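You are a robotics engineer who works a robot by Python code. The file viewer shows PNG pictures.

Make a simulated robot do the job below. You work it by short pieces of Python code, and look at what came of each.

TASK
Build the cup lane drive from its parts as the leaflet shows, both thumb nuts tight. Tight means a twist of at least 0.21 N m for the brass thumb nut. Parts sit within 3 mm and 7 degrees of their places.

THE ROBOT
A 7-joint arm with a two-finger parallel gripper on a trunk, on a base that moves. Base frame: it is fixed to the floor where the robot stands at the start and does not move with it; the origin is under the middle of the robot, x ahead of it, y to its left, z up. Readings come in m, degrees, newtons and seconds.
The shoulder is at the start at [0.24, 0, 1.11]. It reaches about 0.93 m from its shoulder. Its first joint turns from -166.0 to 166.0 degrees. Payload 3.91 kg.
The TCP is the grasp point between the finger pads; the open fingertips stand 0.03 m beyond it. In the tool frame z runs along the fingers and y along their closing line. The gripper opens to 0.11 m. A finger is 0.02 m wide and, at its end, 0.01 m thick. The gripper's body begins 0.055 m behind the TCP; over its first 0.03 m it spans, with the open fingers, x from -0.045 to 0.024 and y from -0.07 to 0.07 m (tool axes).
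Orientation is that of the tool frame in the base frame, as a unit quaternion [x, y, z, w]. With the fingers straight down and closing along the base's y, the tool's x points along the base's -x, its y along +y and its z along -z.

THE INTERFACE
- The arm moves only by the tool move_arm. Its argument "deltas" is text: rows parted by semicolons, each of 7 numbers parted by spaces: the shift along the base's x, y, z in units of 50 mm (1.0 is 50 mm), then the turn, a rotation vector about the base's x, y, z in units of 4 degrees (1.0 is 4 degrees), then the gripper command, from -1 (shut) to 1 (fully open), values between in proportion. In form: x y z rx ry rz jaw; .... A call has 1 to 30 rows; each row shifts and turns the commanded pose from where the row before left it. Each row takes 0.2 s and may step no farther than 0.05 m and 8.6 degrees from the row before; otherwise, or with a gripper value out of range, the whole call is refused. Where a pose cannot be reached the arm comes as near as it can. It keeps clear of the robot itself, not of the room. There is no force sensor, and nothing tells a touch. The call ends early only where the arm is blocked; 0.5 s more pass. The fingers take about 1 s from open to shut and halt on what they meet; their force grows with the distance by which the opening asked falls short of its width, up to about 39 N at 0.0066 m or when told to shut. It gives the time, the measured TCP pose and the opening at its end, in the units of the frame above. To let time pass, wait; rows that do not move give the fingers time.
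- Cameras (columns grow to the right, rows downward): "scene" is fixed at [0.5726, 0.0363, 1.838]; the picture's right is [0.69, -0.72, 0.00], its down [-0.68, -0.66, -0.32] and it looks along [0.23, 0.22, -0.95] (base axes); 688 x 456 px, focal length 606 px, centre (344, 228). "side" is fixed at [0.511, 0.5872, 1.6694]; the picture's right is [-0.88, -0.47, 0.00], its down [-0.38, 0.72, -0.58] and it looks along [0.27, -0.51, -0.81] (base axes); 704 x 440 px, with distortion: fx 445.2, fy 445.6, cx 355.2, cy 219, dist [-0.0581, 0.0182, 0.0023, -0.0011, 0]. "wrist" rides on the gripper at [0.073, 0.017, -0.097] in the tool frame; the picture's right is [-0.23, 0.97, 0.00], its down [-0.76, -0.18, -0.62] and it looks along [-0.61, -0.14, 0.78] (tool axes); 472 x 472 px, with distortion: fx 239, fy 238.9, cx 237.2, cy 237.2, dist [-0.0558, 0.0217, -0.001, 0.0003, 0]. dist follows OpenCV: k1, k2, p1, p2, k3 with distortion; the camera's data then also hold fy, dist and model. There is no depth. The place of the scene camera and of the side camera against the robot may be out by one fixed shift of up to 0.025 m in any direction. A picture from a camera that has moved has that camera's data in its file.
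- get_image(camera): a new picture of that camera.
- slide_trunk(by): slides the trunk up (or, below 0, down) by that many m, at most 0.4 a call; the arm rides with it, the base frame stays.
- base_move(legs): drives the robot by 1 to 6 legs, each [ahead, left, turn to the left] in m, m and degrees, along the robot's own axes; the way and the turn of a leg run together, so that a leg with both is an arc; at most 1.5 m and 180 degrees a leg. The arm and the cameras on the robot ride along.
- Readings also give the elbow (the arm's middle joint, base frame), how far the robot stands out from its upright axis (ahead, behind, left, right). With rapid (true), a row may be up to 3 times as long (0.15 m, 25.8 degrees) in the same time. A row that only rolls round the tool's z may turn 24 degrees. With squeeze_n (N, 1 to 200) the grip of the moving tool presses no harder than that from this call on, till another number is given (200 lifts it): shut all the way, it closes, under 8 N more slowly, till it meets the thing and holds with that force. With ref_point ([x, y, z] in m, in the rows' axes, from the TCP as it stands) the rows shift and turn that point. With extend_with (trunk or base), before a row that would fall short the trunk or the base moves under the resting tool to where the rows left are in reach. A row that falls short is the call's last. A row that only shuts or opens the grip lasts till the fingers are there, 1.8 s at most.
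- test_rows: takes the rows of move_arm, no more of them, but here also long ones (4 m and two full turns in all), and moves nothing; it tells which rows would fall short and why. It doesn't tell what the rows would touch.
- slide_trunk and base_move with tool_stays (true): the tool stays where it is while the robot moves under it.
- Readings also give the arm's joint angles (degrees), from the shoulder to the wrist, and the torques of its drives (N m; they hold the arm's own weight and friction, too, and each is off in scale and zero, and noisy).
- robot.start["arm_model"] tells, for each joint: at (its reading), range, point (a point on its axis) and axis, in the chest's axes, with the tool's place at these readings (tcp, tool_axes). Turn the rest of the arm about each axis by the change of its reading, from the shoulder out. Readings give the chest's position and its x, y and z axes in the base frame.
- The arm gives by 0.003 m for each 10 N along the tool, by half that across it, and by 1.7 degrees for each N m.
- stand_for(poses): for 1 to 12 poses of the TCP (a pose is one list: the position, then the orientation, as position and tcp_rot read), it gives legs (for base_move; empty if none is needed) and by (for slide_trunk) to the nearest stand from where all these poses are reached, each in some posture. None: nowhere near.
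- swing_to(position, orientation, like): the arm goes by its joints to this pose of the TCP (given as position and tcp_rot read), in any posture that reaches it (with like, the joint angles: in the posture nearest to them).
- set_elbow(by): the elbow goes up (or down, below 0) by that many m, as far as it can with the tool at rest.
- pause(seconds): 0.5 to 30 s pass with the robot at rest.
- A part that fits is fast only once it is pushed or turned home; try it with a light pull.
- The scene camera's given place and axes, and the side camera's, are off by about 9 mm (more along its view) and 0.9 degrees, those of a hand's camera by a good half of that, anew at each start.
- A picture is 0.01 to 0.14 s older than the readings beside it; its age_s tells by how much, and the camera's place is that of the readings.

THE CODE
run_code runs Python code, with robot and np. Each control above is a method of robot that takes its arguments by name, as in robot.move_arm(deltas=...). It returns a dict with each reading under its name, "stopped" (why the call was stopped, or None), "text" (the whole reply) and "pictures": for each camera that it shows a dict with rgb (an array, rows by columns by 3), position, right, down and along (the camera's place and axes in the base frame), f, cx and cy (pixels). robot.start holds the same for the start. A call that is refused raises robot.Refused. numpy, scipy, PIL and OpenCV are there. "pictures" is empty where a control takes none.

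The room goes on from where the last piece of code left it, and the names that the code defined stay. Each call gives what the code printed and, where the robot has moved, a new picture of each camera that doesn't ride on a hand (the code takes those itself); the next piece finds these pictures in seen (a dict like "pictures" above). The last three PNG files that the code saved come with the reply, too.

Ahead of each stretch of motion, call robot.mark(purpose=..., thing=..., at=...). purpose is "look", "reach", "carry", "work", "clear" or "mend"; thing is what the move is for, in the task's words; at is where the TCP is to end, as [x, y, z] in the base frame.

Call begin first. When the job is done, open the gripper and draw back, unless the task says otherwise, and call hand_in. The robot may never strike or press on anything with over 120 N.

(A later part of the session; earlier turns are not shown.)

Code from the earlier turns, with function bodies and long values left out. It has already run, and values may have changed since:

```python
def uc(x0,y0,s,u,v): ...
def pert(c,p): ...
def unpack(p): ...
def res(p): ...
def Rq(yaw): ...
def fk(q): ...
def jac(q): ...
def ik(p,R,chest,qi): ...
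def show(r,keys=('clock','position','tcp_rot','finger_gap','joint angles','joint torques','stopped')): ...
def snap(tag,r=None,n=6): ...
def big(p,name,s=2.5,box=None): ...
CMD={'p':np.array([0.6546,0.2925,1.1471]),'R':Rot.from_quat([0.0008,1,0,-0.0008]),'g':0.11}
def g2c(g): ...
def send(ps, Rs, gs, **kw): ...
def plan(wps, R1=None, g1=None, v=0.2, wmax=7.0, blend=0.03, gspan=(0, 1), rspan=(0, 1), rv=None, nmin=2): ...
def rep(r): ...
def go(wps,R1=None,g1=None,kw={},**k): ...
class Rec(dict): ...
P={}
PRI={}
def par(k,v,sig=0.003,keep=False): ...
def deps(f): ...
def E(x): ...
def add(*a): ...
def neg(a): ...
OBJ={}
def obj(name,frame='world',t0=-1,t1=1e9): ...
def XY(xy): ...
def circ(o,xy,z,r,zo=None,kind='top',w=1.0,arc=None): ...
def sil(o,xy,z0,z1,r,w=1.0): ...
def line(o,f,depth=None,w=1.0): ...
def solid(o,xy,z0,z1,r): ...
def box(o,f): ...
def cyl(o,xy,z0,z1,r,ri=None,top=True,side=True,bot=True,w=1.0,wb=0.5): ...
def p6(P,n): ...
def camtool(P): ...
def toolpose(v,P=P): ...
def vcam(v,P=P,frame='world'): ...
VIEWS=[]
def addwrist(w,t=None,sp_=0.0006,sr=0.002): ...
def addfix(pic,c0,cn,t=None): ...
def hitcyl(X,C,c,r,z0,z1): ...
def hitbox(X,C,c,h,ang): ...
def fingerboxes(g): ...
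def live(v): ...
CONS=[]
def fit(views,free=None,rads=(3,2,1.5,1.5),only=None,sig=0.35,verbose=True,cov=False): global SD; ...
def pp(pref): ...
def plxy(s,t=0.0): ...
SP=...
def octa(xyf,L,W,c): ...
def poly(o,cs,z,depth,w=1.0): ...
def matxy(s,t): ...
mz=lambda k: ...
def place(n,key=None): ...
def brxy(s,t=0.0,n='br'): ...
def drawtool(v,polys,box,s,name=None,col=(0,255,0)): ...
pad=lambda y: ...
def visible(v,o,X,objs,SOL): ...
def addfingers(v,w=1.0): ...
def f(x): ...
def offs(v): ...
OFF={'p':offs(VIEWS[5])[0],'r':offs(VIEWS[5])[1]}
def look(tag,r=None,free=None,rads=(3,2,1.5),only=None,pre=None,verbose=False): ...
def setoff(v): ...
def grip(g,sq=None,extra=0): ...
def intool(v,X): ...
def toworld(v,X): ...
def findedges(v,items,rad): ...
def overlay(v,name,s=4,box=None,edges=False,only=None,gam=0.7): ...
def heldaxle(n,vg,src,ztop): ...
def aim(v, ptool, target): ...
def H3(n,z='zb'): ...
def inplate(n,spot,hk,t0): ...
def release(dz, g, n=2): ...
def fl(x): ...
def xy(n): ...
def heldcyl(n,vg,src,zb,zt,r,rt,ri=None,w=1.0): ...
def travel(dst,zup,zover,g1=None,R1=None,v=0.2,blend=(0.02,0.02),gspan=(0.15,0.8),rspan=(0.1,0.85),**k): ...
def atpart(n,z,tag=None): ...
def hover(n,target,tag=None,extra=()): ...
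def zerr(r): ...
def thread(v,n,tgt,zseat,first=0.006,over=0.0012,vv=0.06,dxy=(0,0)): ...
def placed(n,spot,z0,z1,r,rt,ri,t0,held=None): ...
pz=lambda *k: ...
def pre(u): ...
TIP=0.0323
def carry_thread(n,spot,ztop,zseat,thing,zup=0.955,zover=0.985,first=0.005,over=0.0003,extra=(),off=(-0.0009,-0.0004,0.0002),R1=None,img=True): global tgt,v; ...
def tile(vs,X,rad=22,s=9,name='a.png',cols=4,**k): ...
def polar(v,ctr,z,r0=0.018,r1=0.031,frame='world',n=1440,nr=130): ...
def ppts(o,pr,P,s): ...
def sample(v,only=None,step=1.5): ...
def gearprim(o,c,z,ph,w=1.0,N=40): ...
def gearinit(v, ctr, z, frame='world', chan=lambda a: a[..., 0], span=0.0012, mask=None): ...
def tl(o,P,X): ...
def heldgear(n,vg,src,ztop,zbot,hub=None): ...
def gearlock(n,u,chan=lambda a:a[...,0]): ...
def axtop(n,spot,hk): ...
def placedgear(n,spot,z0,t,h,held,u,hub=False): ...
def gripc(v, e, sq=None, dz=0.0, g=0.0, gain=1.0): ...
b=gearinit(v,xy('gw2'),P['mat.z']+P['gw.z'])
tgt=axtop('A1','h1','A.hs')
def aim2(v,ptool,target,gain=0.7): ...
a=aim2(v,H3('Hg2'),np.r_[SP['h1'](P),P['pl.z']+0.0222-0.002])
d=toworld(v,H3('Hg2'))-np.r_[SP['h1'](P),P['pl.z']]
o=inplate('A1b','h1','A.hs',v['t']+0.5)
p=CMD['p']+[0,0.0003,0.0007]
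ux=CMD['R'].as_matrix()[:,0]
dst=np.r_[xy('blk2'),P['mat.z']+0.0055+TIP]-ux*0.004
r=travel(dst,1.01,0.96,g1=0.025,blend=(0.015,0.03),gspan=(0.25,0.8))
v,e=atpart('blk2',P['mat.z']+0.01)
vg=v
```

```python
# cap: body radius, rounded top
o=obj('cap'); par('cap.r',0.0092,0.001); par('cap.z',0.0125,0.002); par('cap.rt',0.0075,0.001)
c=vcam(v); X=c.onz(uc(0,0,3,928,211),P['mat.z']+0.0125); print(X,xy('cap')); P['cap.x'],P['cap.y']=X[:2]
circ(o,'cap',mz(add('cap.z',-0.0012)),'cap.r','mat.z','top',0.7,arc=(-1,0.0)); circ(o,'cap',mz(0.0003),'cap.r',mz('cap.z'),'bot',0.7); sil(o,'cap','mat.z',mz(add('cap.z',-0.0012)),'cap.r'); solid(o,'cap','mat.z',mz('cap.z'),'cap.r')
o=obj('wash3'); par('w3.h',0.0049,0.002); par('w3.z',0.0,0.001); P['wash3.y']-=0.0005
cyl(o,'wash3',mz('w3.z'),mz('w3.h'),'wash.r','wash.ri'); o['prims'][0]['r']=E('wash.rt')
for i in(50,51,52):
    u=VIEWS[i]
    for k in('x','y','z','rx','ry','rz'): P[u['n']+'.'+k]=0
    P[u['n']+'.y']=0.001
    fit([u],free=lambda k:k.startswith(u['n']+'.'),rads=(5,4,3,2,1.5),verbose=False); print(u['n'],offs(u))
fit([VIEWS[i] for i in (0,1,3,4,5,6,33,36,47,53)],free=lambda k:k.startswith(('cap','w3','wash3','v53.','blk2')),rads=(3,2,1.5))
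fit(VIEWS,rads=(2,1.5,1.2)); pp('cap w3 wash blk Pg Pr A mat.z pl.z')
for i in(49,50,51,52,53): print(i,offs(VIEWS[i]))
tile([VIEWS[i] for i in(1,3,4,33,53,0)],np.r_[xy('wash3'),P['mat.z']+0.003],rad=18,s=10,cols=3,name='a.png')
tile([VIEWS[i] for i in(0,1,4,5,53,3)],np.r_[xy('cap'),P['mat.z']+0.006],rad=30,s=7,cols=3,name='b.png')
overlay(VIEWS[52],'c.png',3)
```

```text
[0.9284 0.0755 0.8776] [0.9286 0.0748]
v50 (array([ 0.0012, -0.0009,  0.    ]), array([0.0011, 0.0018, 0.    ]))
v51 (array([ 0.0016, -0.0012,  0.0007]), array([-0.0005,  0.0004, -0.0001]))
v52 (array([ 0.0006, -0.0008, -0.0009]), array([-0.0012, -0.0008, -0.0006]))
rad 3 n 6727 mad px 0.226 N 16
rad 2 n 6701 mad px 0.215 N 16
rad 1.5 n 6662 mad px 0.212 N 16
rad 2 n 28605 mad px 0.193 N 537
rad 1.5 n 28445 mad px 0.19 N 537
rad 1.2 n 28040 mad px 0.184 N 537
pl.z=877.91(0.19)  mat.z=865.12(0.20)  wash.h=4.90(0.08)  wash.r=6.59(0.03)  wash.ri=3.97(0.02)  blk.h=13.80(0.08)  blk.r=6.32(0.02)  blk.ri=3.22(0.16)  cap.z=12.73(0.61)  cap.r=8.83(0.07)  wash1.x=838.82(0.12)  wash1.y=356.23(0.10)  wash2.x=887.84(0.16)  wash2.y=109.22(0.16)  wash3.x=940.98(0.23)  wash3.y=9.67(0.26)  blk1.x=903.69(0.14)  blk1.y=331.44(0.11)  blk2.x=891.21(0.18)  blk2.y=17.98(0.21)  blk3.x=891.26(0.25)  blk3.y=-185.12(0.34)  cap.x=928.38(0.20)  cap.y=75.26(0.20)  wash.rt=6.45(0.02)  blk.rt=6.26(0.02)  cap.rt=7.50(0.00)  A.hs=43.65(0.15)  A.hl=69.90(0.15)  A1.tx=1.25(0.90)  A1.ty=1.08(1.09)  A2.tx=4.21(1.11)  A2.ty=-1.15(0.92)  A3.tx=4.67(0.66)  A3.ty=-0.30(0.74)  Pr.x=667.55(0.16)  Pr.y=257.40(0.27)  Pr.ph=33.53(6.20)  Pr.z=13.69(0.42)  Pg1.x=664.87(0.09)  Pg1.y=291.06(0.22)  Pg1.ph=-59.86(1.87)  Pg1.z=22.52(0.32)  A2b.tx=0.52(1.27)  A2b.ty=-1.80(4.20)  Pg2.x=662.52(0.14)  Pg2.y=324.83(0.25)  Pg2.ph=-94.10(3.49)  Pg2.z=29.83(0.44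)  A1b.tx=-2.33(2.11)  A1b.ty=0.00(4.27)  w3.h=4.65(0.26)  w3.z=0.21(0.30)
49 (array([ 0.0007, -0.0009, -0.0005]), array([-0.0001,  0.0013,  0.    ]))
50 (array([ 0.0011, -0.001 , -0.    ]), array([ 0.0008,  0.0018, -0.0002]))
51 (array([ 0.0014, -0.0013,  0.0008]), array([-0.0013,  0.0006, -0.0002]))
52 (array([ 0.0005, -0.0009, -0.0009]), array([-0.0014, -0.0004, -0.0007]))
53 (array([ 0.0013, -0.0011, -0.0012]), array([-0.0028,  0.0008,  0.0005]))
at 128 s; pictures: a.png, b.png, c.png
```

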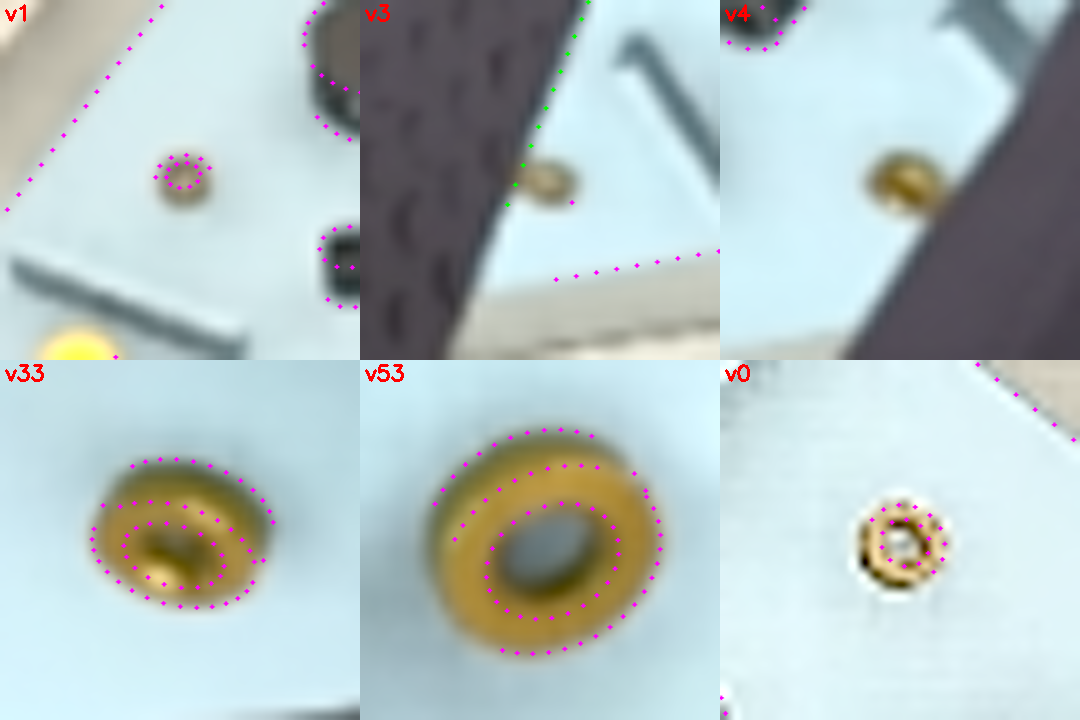

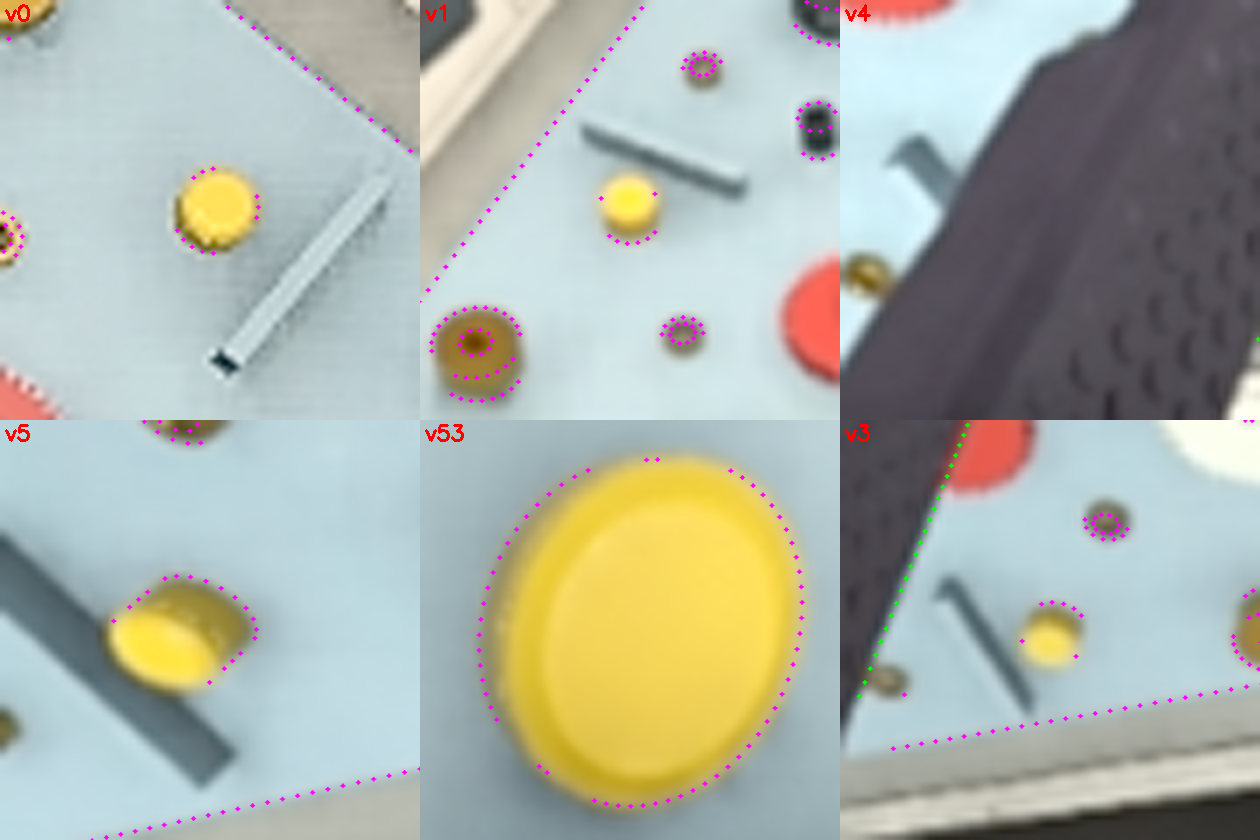

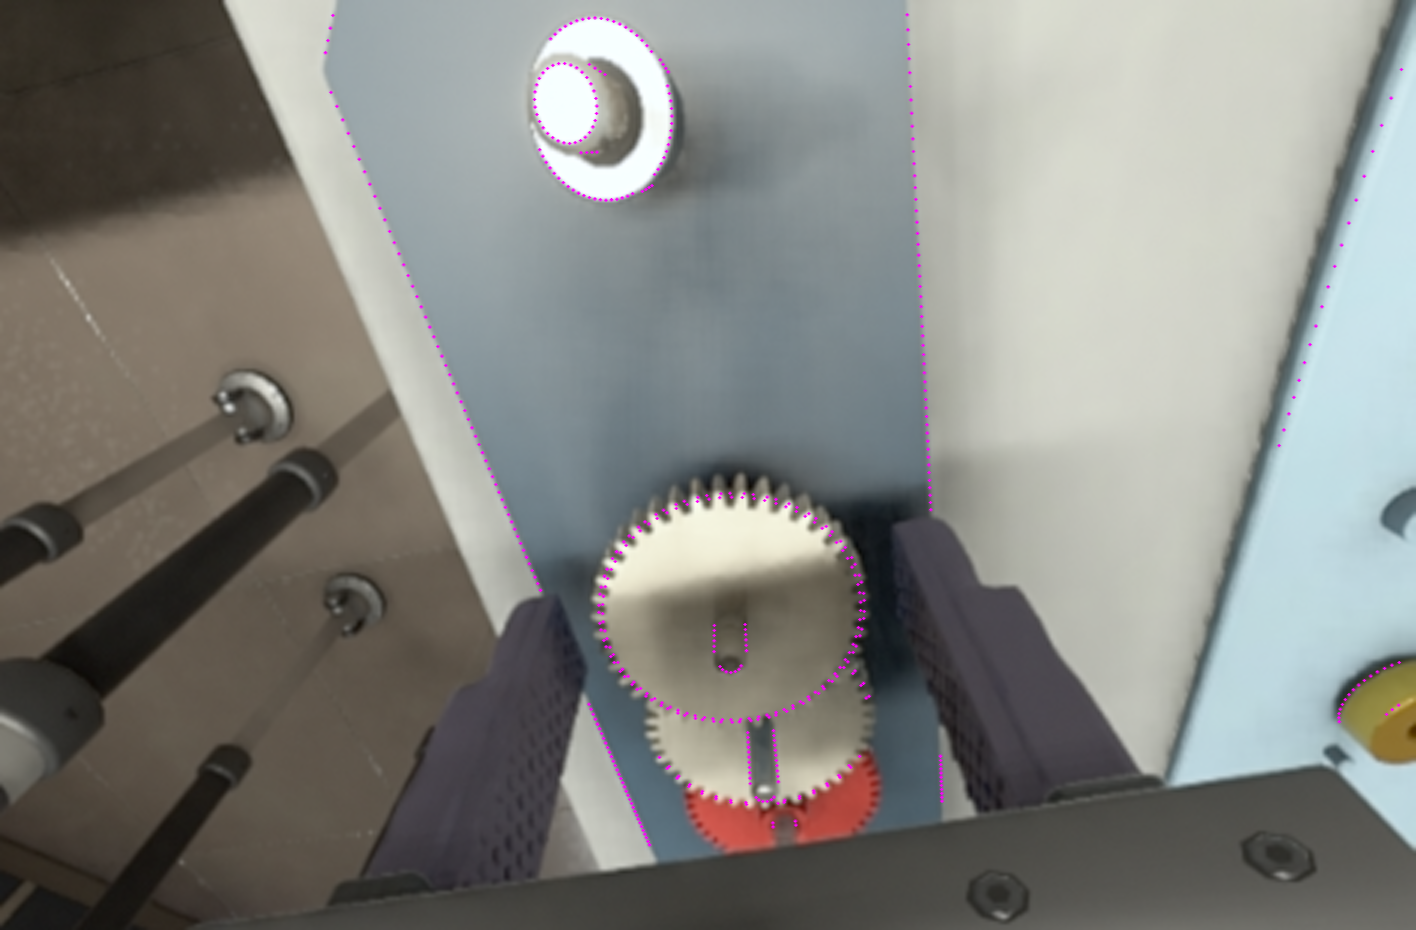

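```python
par('mat.ze',P['mat.z']-0.0005,0.003)
poly(obj('mat'),[matxy(neg('mat.L'),'mat.W'),matxy('mat.L','mat.W'),matxy('mat.L',neg('mat.W')),matxy(neg('mat.L'),neg('mat.W'))],'mat.ze',0.003,0.25)
CONS.append(lambda P:(P['pl.z']-P['mat.z']-0.012)/0.00005)
CONS.append(lambda P:np.array([P['w3.h']-P['wash.h'],P['w3.z']])/0.00005)
fit(VIEWS,rads=(1.5,1.2)); pp('he. mat. pl. wash blk')
v=VIEWS[53]; vg=v; e=intool(v,np.r_[xy('blk2'),P['mat.z']+0.01]); print(e*1000,toworld(v,[0,0,TIP])[2]-P['mat.z'])
r=grip(0.0)
heldcyl('Hb2',vg,'blk2',P['mat.z'],P['mat.z']+P['blk.h'],'blk.r','blk.rt','blk.ri')
tgt=axtop('A2b','h2','A.hs')
dst=tgt+[0,0,0.004]-CMD['R'].as_matrix()@H3('Hb2')
robot.mark(purpose='carry',thing='black spacer for the middle axle',at=fl(dst-[0,0,0.004+P['A.hs']-0.0222]))
OFF['p']=np.array([0.0012,-0.0005,-0.0004])
r=travel(dst,0.985,1.012,blend=(0.035,0.014),v=0.2)
v=look('b2 hover',free=lambda k:k.startswith(('Hb2.','Pg2.','A2b.t')) or k in('Pr.ph','Pg1.ph'),rads=(4,3,2,1.5,1.2)); pp('Hb2. Pg2. A2b')
tgt=axtop('A2b','h2','A.hs')
print('bottom - target mm',np.round((toworld(v,H3('Hb2'))-tgt)*1000,2))
overlay(v,'b.png',8,(150,105,335,275),True); overlay(v,'c.png',3)
```

```text
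rad 1.5 n 25794 mad px 0.18 N 538
rad 1.2 n 25377 mad px 0.176 N 538
he.x=-1.04(0.09)  he.rx=8.43(0.34)  he.y=-3.38(0.07)  he.ry=-2.82(0.54)  he.z=1.28(0.18)  he.rz=-3.43(0.47)  he.f=-0.71(0.49)  he.cx=110.10(83.33)  he.cy=193.86(149.87)  pl.x=663.84(0.08)  pl.y=302.95(0.08)  pl.a=75.08(0.48)  pl.z=877.84(0.19)  pl.L=124.78(0.07)  pl.W=44.88(0.03)  pl.c=7.99(0.03)  pl.s=99.84(0.06)  pl.h2=-12.02(0.03)  pl.d=33.71(0.03)  pl.rh=3.90(0.02)  pl.rs=3.78(0.01)  pl.hs=58.45(0.06)  mat.x=884.40(0.15)  mat.y=89.47(0.27)  mat.a=31.64(0.52)  mat.z=865.87(0.19)  mat.L=333.57(0.28)  mat.W=88.83(0.07)  wash.h=4.54(0.08)  wash.r=6.65(0.04)  wash.ri=3.97(0.02)  blk.h=13.58(0.07)  blk.r=6.33(0.02)  blk.ri=3.23(0.16)  wash1.x=838.85(0.12)  wash1.y=356.25(0.10)  wash2.x=887.73(0.16)  wash2.y=109.38(0.16)  wash3.x=940.71(0.20)  wash3.y=9.91(0.23)  blk1.x=903.63(0.14)  blk1.y=331.57(0.11)  blk2.x=891.11(0.18)  blk2.y=18.19(0.21)  blk3.x=891.37(0.25)  blk3.y=-184.69(0.34)  wash.rt=6.43(0.02)  blk.rt=6.23(0.02)  pl.rst=3.00(0.01)  mat.ze=864.47(0.21)
[ 4.3937 -0.3903 25.9701] 0.003682570243248695
t 128.7 cmd [0.8906 0.0151 0.9031] err mm [ 0.9 -1.1 -1.1] rot [-0.24 -0.09  0.1 ] gap 0.0114 q [56.4, 92.8, -91.9, 102.9, -88.0, 87.6, -48.1] tau [0.4, 14.78, 9.32, -0.85, 0.04, -0.03, -0.05] chest [0.2893, 0.0594, 1.105]
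t 132.3 cmd [0.664  0.287  0.9619] err mm [-0.8 -1.  -0.1] rot [0.  0.  0.1] gap 0.0114 q [27.6, 105.5, -86.1, 131.3, -75.7, 82.7, 8.8] tau [0.31, 11.16, 7.81, -2.15, -0.01, -0.07, -0.02] chest [0.2893, 0.0593, 1.105]
v54 b2 hover true [0.6638 0.2862 0.9612] off mm [-0.18 -0.78 -0.64] deg [ 0.08 -0.    0.05] sd [np.float64(0.08), np.float64(0.13), np.float64(0.13)] mad 0.25
A2b.tx=1.06(2.97)  A2b.ty=-0.16(4.98)  Pg2.x=663.13(0.14)  Pg2.y=325.59(0.19)  Pg2.ph=-133.68(3.65)  Pg2.z=28.68(0.70)  Hb2.x=4.66(0.09)  Hb2.y=-0.15(0.08)  Hb2.zb=35.97(0.10)  Hb2.tx=2.10(3.74)  Hb2.ty=-0.03(1.98)
bottom - target mm [-1.44 -0.05  3.77]
at 132 s; pictures: scene, side, b.png, c.png
```

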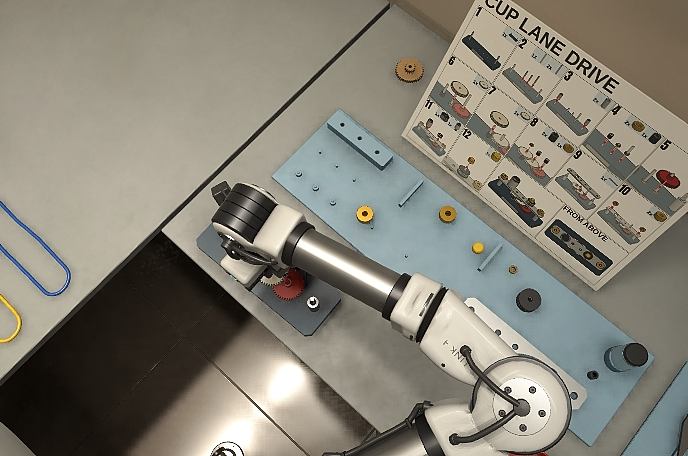

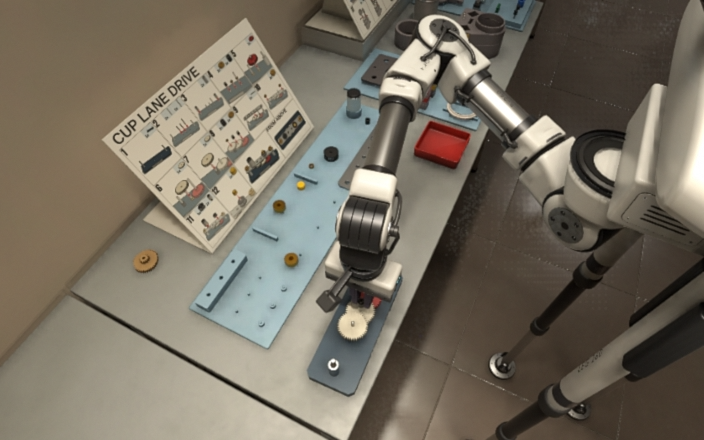

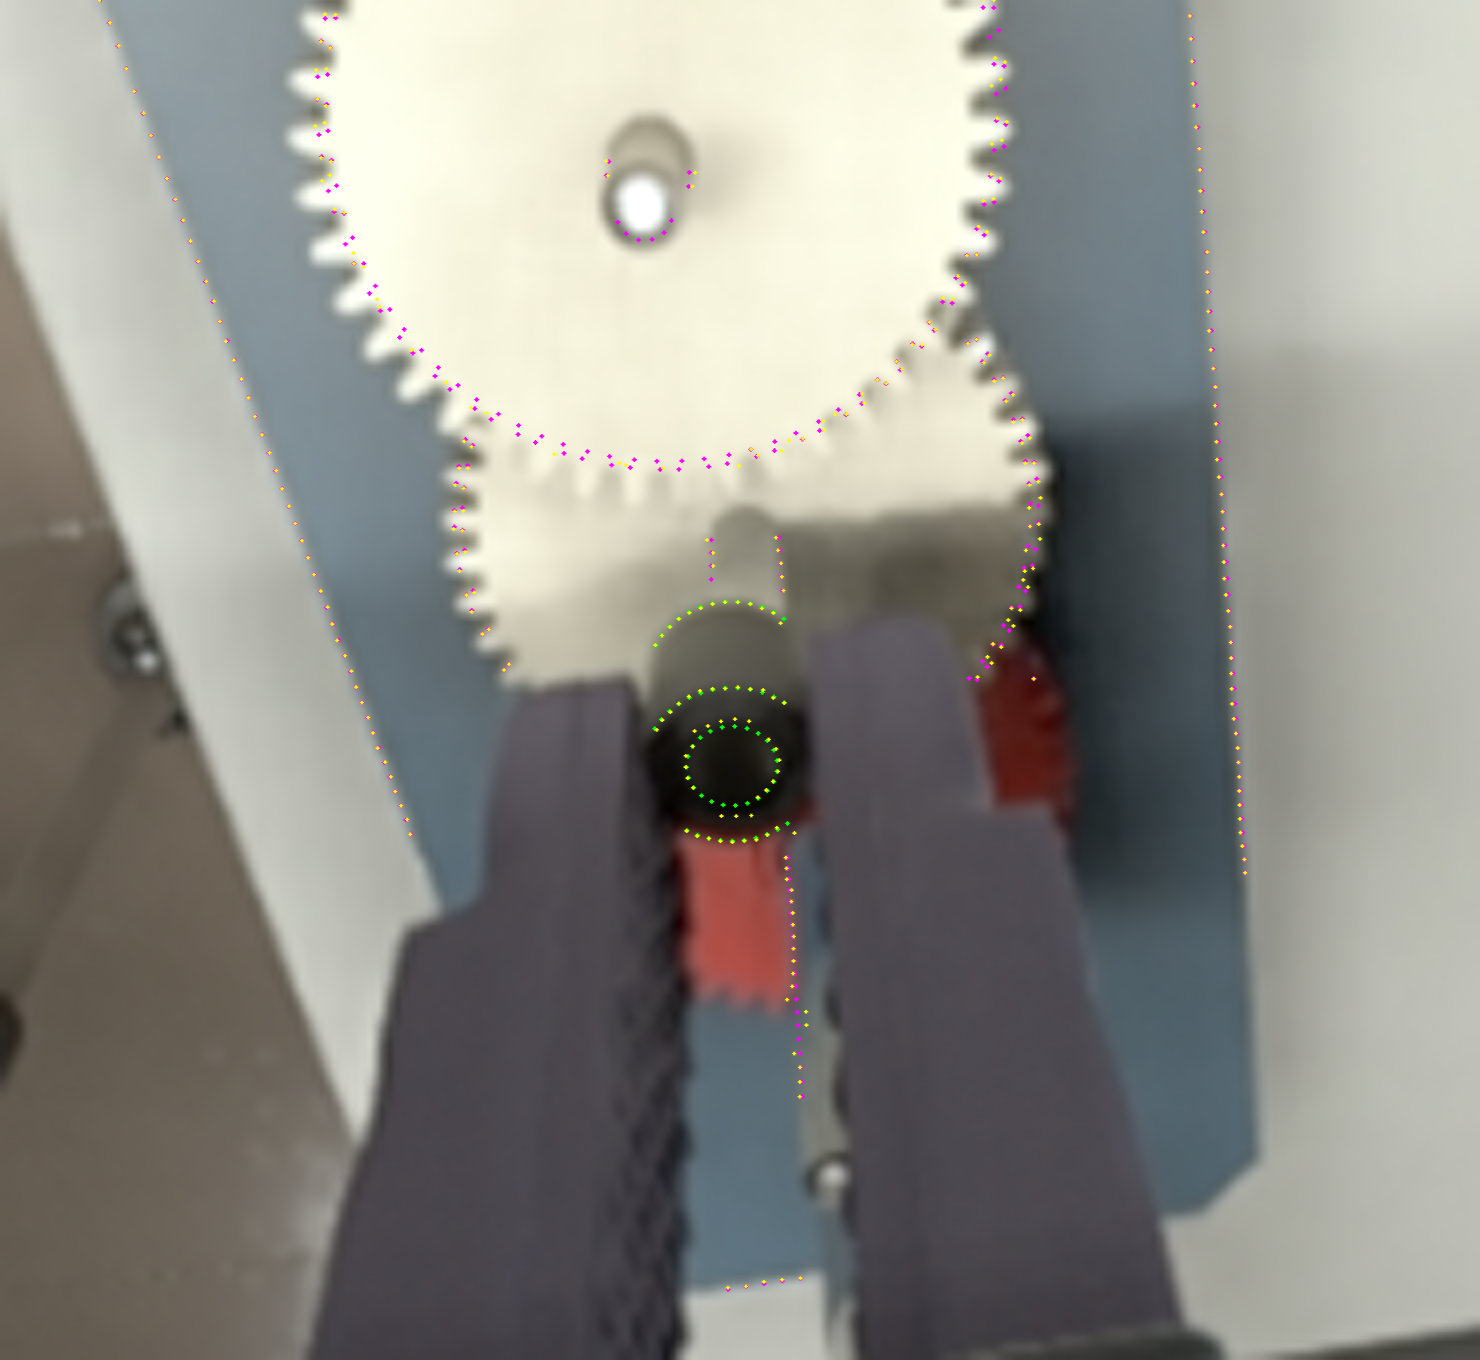

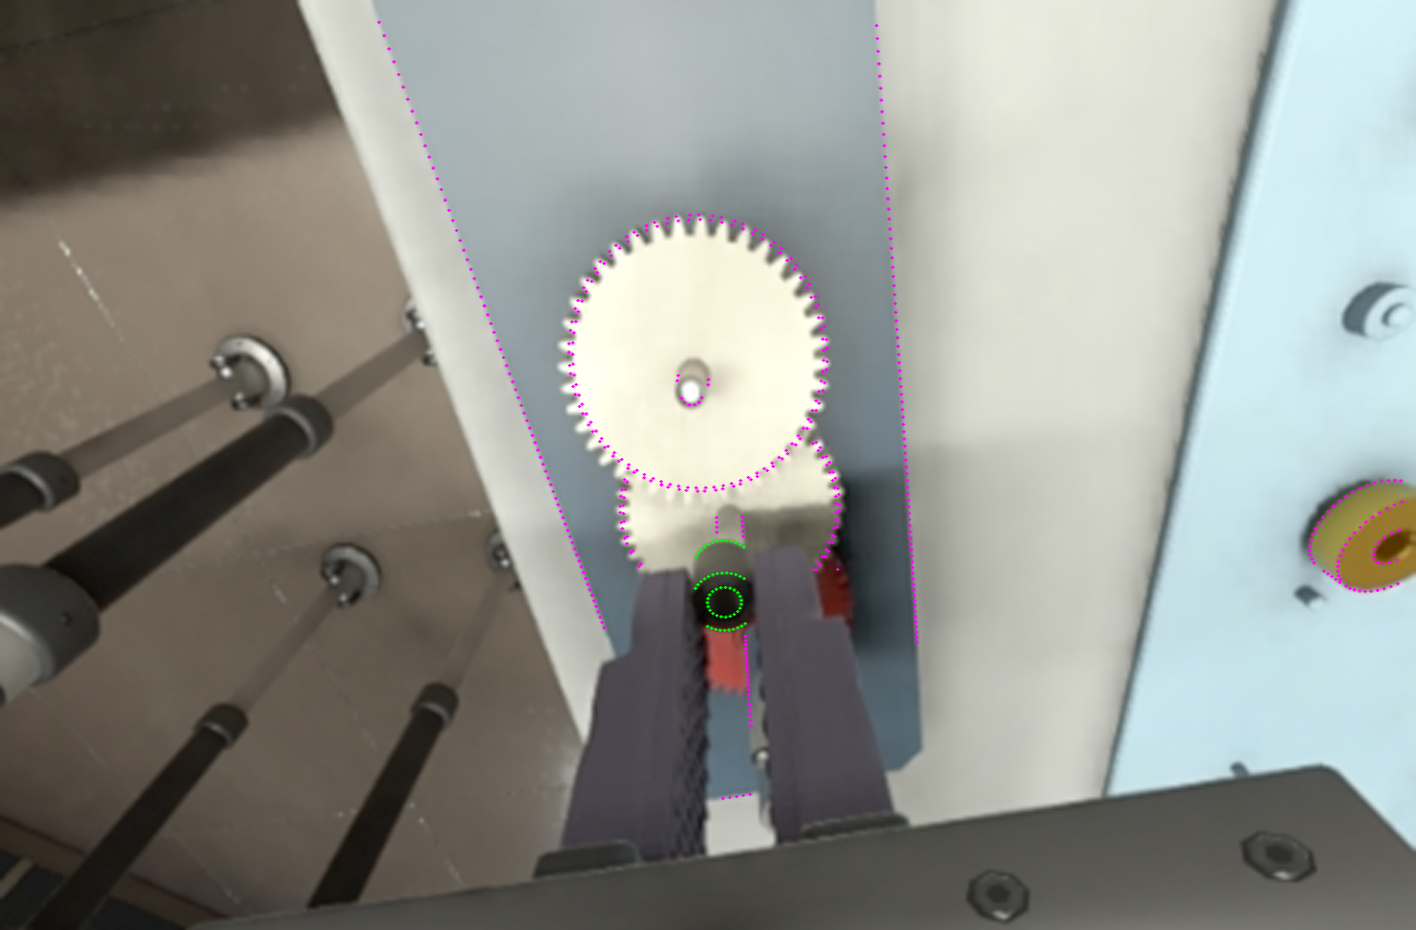

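```python
_fe1=findedges
def findedges(v,items,rad):
    _fe1(v,items,rad)
    if rad>1.6:
        for i in items:
            if i['pr']['t']=='fun': i['wt']=i['wt']*0
def relock(n,u,z=None):
    z=P[n+'.z'] if z is None else z
    b=gearinit(u,np.array([PRI[n+'.x'][0],PRI[n+'.y'][0]]),P['pl.z']+z,span=0.001); P[n+'.z']=z; P[n+'.x'],P[n+'.y']=b[1:3]; P[n+'.ph']=b[3]; PRI[n+'.ph']=(b[3],0.05); print(n,np.round(b,4))
for n,s in(('Pg2','h1'),('Pg1','h2'),('Pr','h3')):
    c=SP[s](P); PRI[n+'.x']=(c[0],0.0003); PRI[n+'.y']=(c[1],0.0003)
relock('Pg2',v,0.0308); PRI['Pg2.z']=(0.0308,0.0005)
fit([v],free=lambda k:k.startswith((v['n']+'.','Hb2.','Pg2.','A2b.t')),rads=(1.5,1.2,1.2)); pp('Hb2. Pg2. A2b'); print(offs(v))
tgt=axtop('A2b','h2','A.hs')
print('bottom - target mm',np.round((toworld(v,H3('Hb2'))-tgt)*1000,2))
overlay(v,'b.png',8,(150,65,335,245),True)
```

```text
Pg2 [28.8925  0.6621  0.3246 -0.0564]
rad 1.5 n 493 mad px 0.17 N 17
rad 1.2 n 486 mad px 0.16 N 17
rad 1.2 n 486 mad px 0.16 N 17
A2b.tx=1.39(2.97)  A2b.ty=-0.18(4.98)  Pg2.x=662.19(0.09)  Pg2.y=324.71(0.13)  Pg2.ph=-56.54(2.15)  Pg2.z=30.70(0.40)  Hb2.x=4.66(0.09)  Hb2.y=-0.15(0.08)  Hb2.zb=35.97(0.10)  Hb2.tx=2.10(3.74)  Hb2.ty=-0.03(1.98)
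(array([-0.0001, -0.0006, -0.0005]), array([0.0009, 0.0005, 0.0004]))
bottom - target mm [-1.42  0.08  3.86]
at 132 s; pictures: b.png
```

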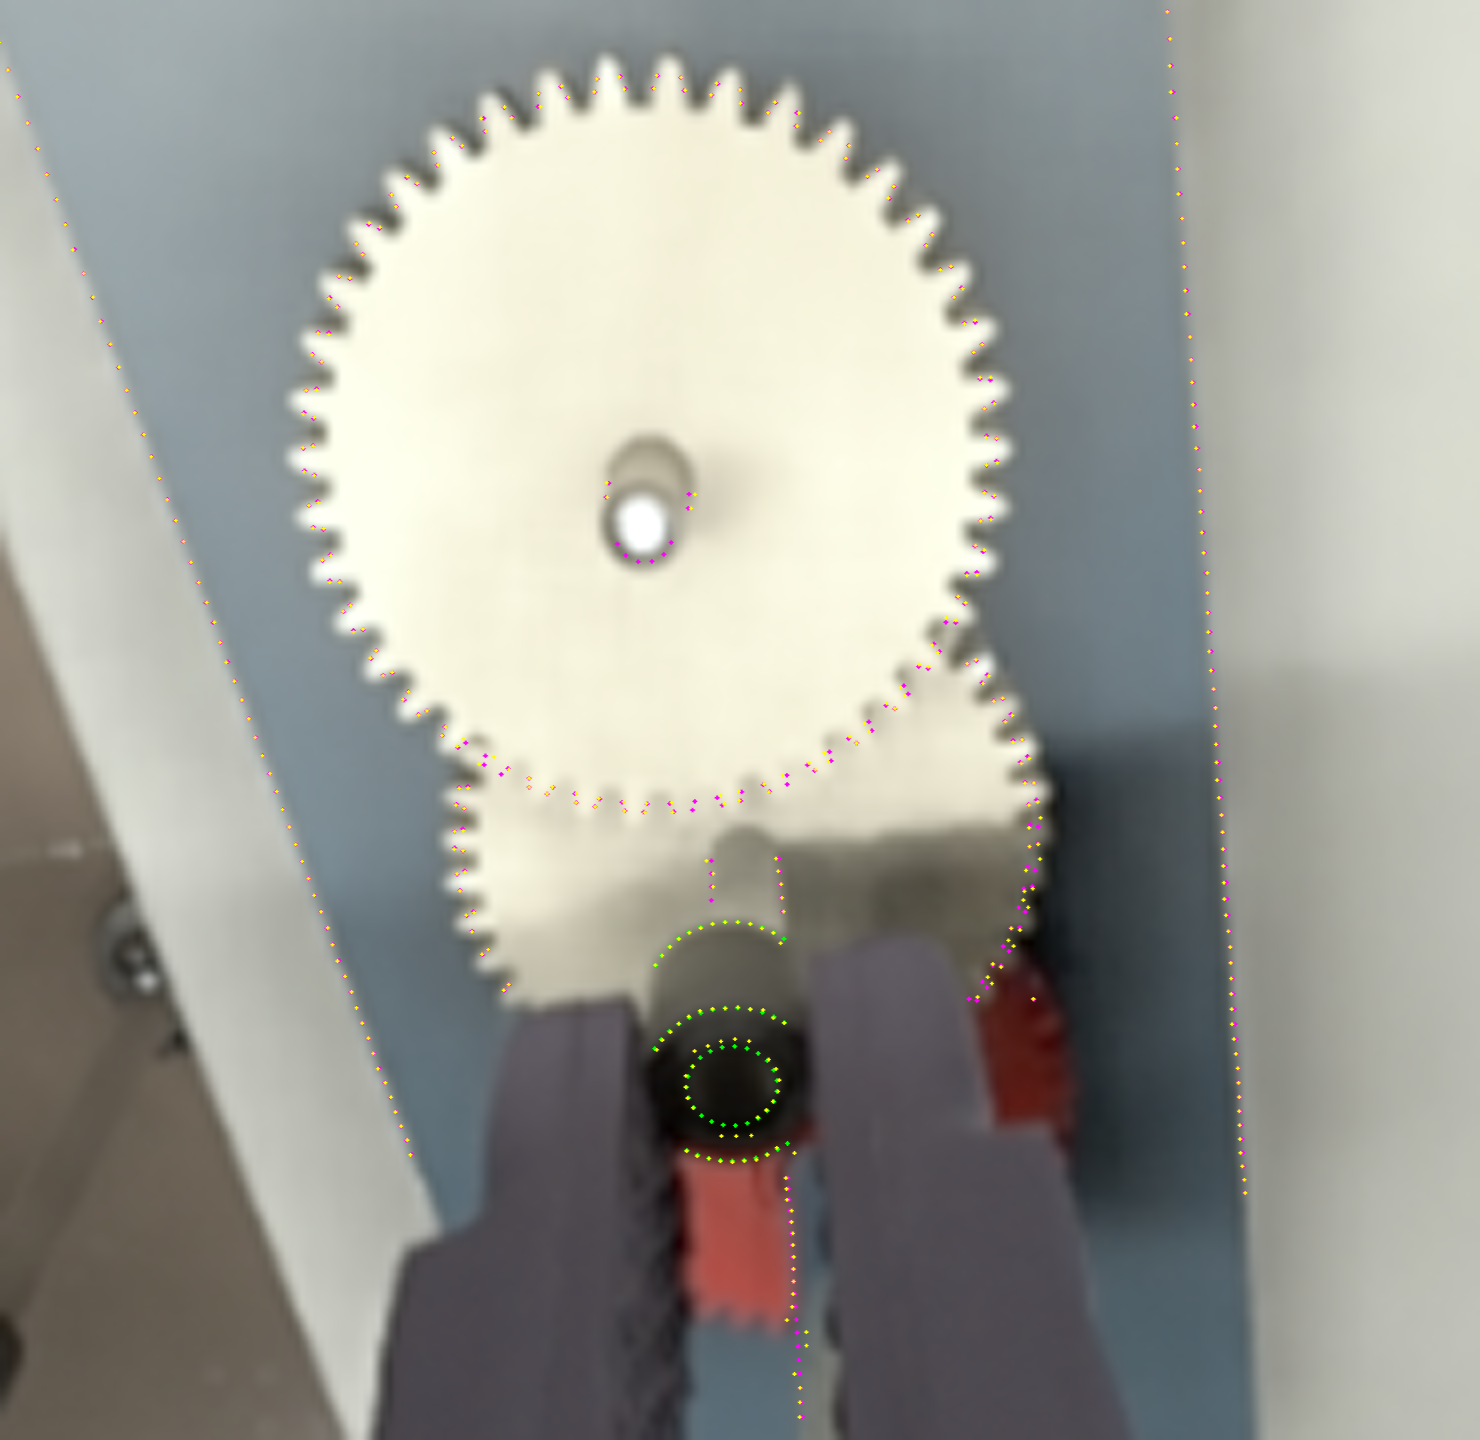

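```python
def thread2(v,n,tgt,zseat,spot,first=0.005,over=0.0004,gain=0.75):
    a=aim2(v,H3(n),tgt,gain)
    r=go([a+[0,0,0.0015],a-[0,0,first]],v=0.025,blend=0.001)
    u=look(n+' entered',rads=(3,2,1.5,1.2)); d=toworld(u,H3(n))-tgt; print('entered mm',np.round(d*1000,2))
    if d[2]>-first+0.0016: print('NOT ENTERED'); return None
    a=aim2(u,H3(n),np.r_[SP[spot](P),P['pl.z']+zseat-over],0.7)
    r=go([a],v=0.045)
    u=look(n+' seated',rads=(3,2,1.5,1.2)); print('bottom - plate mm',np.round((toworld(u,H3(n))-np.r_[SP[spot](P),P['pl.z']])*1000,2)); return u
u=thread2(v,'Hb2',tgt,0.022,'h2'); assert u is not None; v=u
overlay(v,'a.png',8,(150,105,335,275))
```

```text
t 133.2 cmd [0.6651 0.2869 0.953 ] err mm [-1.  -1.2 -1.2] rot [0.  0.  0.1] gap 0.0114 q [27.5, 105.0, -87.4, 131.4, -76.9, 82.1, 8.8] tau [0.38, 10.93, 7.73, -1.91, -0.07, -0.12, -0.02] chest [0.2893, 0.0594, 1.105]
v55 Hb2 entered true [0.6652 0.286  0.9525] off mm [ 0.13 -0.95 -0.49] deg [0.01 0.04 0.03] sd [np.float64(0.06), np.float64(0.08), np.float64(0.1)] mad 0.15
entered mm [-0.1  -0.33 -4.95]
t 134.2 cmd [0.6651 0.2872 0.9359] err mm [ 0.3 -1.  -0.8] rot [0.  0.  0.1] gap 0.0114 q [27.0, 104.0, -89.9, 131.8, -79.4, 80.7, 9.4] tau [0.74, 10.84, 7.18, -1.59, -0.09, -0.13, -0.04] chest [0.2892, 0.0593, 1.105]
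v56 Hb2 seated true [0.665  0.2864 0.9359] off mm [-0.15 -0.81 -0.02] deg [0.08 0.03 0.06] sd [np.float64(0.05), np.float64(0.07), np.float64(0.1)] mad 0.17
bottom - plate mm [-0.29  0.09 22.08]
at 134 s; pictures: scene, side, a.png
```

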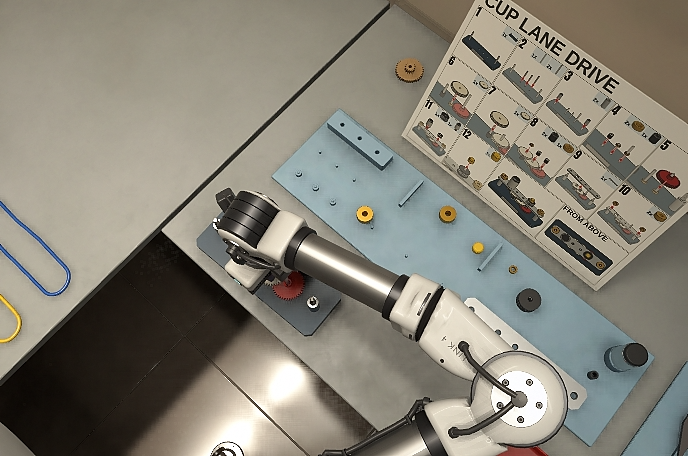

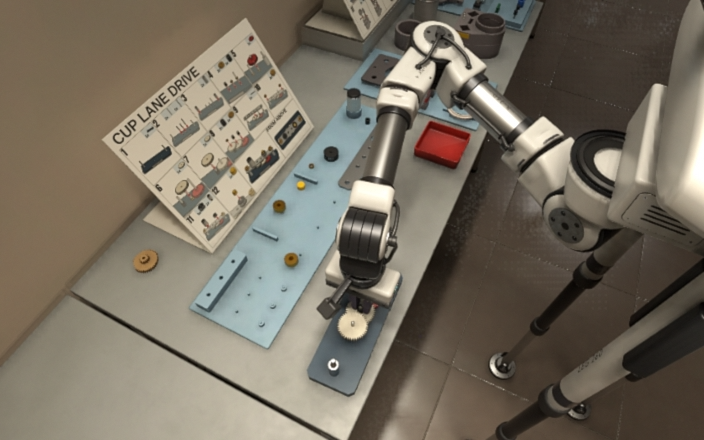

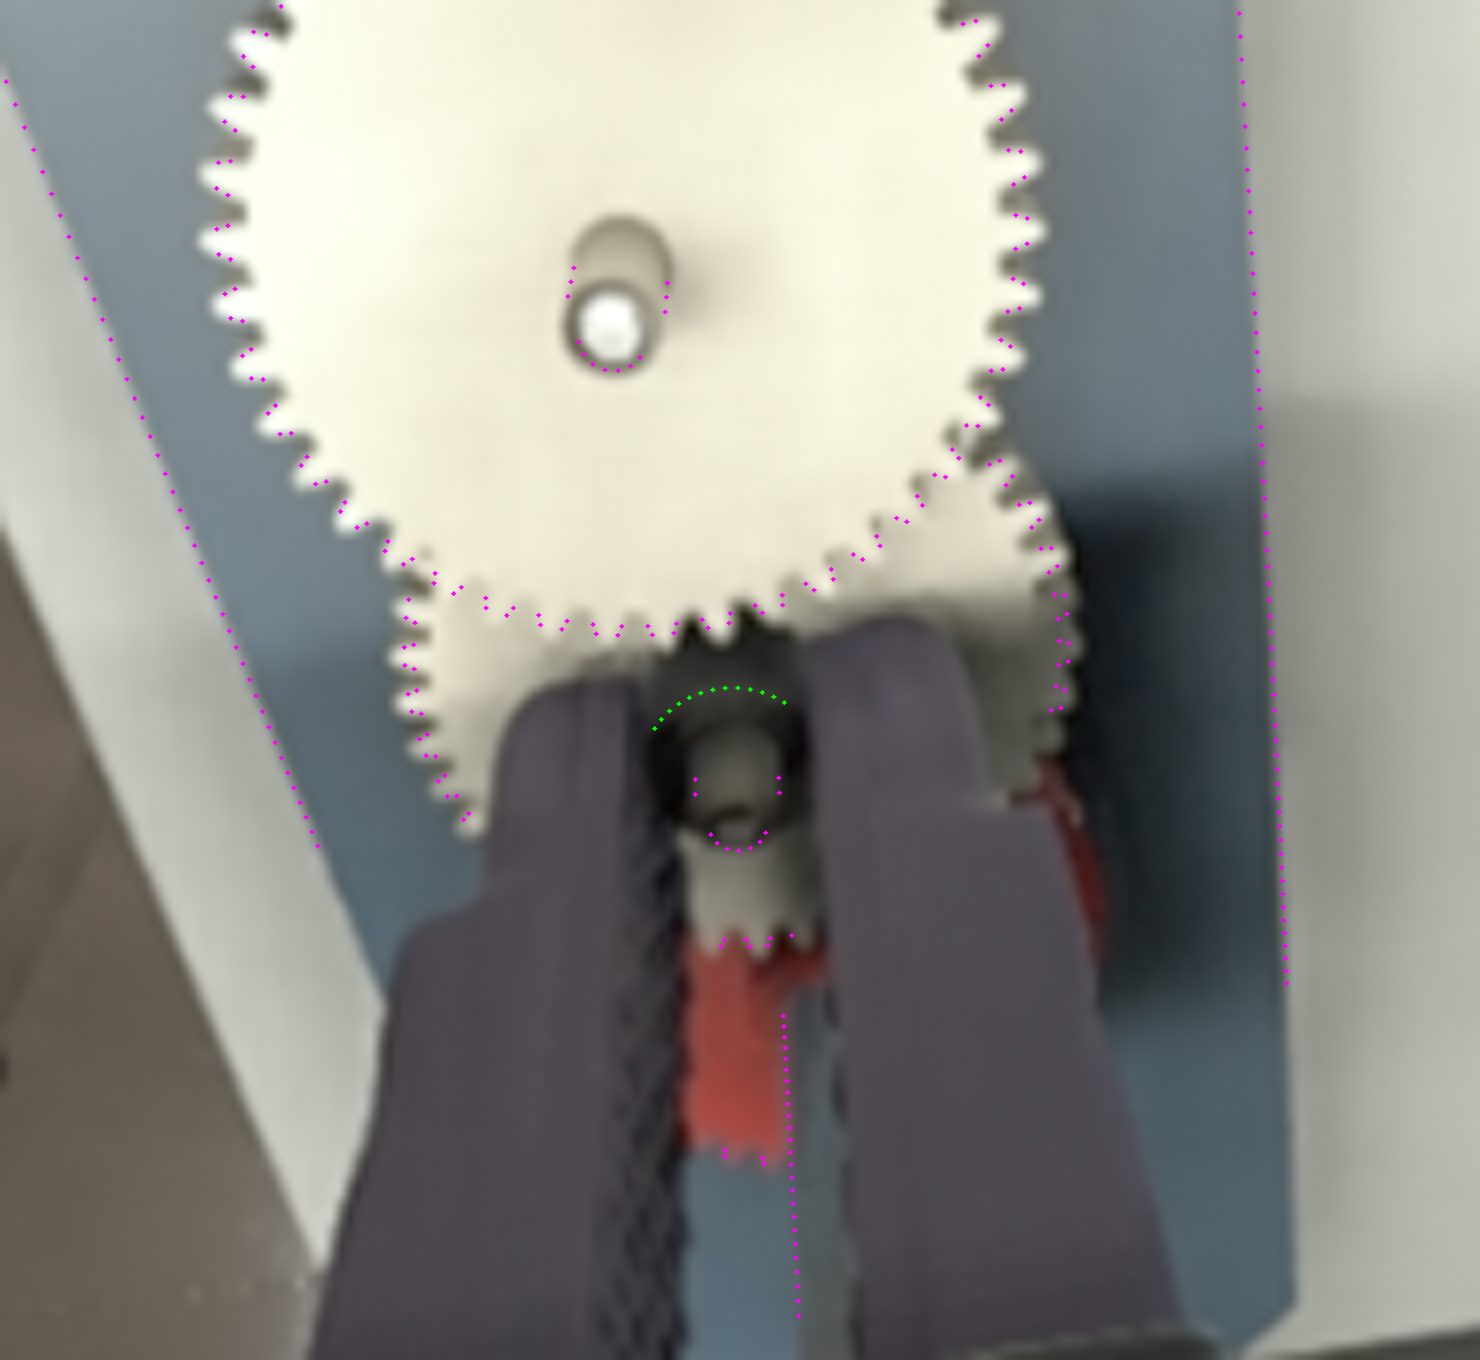

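```python
placed('Pb2','h2',pz(0.022),pz(0.022,'blk.h'),'blk.r','blk.rt',None,v['t'],'Hb2')
robot.mark(purpose='clear',thing='black spacer for the middle axle',at=fl(np.r_[tgt[:2],0.99]))
r=release(0.0003,0.026)
dst=np.r_[xy('wash3'),P['mat.z']+0.001+TIP]
robot.mark(purpose='reach',thing='last brass washer',at=fl(dst))
OFF['p']=np.array([0.0011,-0.0009,-0.0008])
r=travel(dst,1.01,0.96,blend=(0.015,0.03))
v=look('wash3 down',free=lambda k:k in('wash3.x','wash3.y'),rads=(4,3,2,1.5)); vg=v
e=intool(v,np.r_[xy('wash3'),P['mat.z']+0.003]); print(e*1000,'tips over mat',toworld(v,[0,0,TIP])[2]-P['mat.z'])
overlay(v,'c.png',3)
```

```text
t 139.0 cmd [0.9396 0.0108 0.9   ] err mm [-1.2 -2.2 -0.7] rot [0.  0.  0.1] gap 0.0254 q [50.9, 93.6, -93.5, 91.8, -86.5, 86.3, -53.8] tau [0.74, 16.18, 9.35, -0.71, -0.02, -0.13, -0.02] chest [0.2893, 0.0594, 1.105]
v57 wash3 down true [0.9387 0.0098 0.8989] off mm [-0.92 -1.06 -1.08] deg [0.08 0.08 0.14] sd [np.float64(0.05), np.float64(0.06), np.float64(0.11)] mad 0.2
[ 0.0651  1.9472 30.0226] tips over mat 0.0007250695369752647
at 139 s; pictures: scene, side, c.png
```

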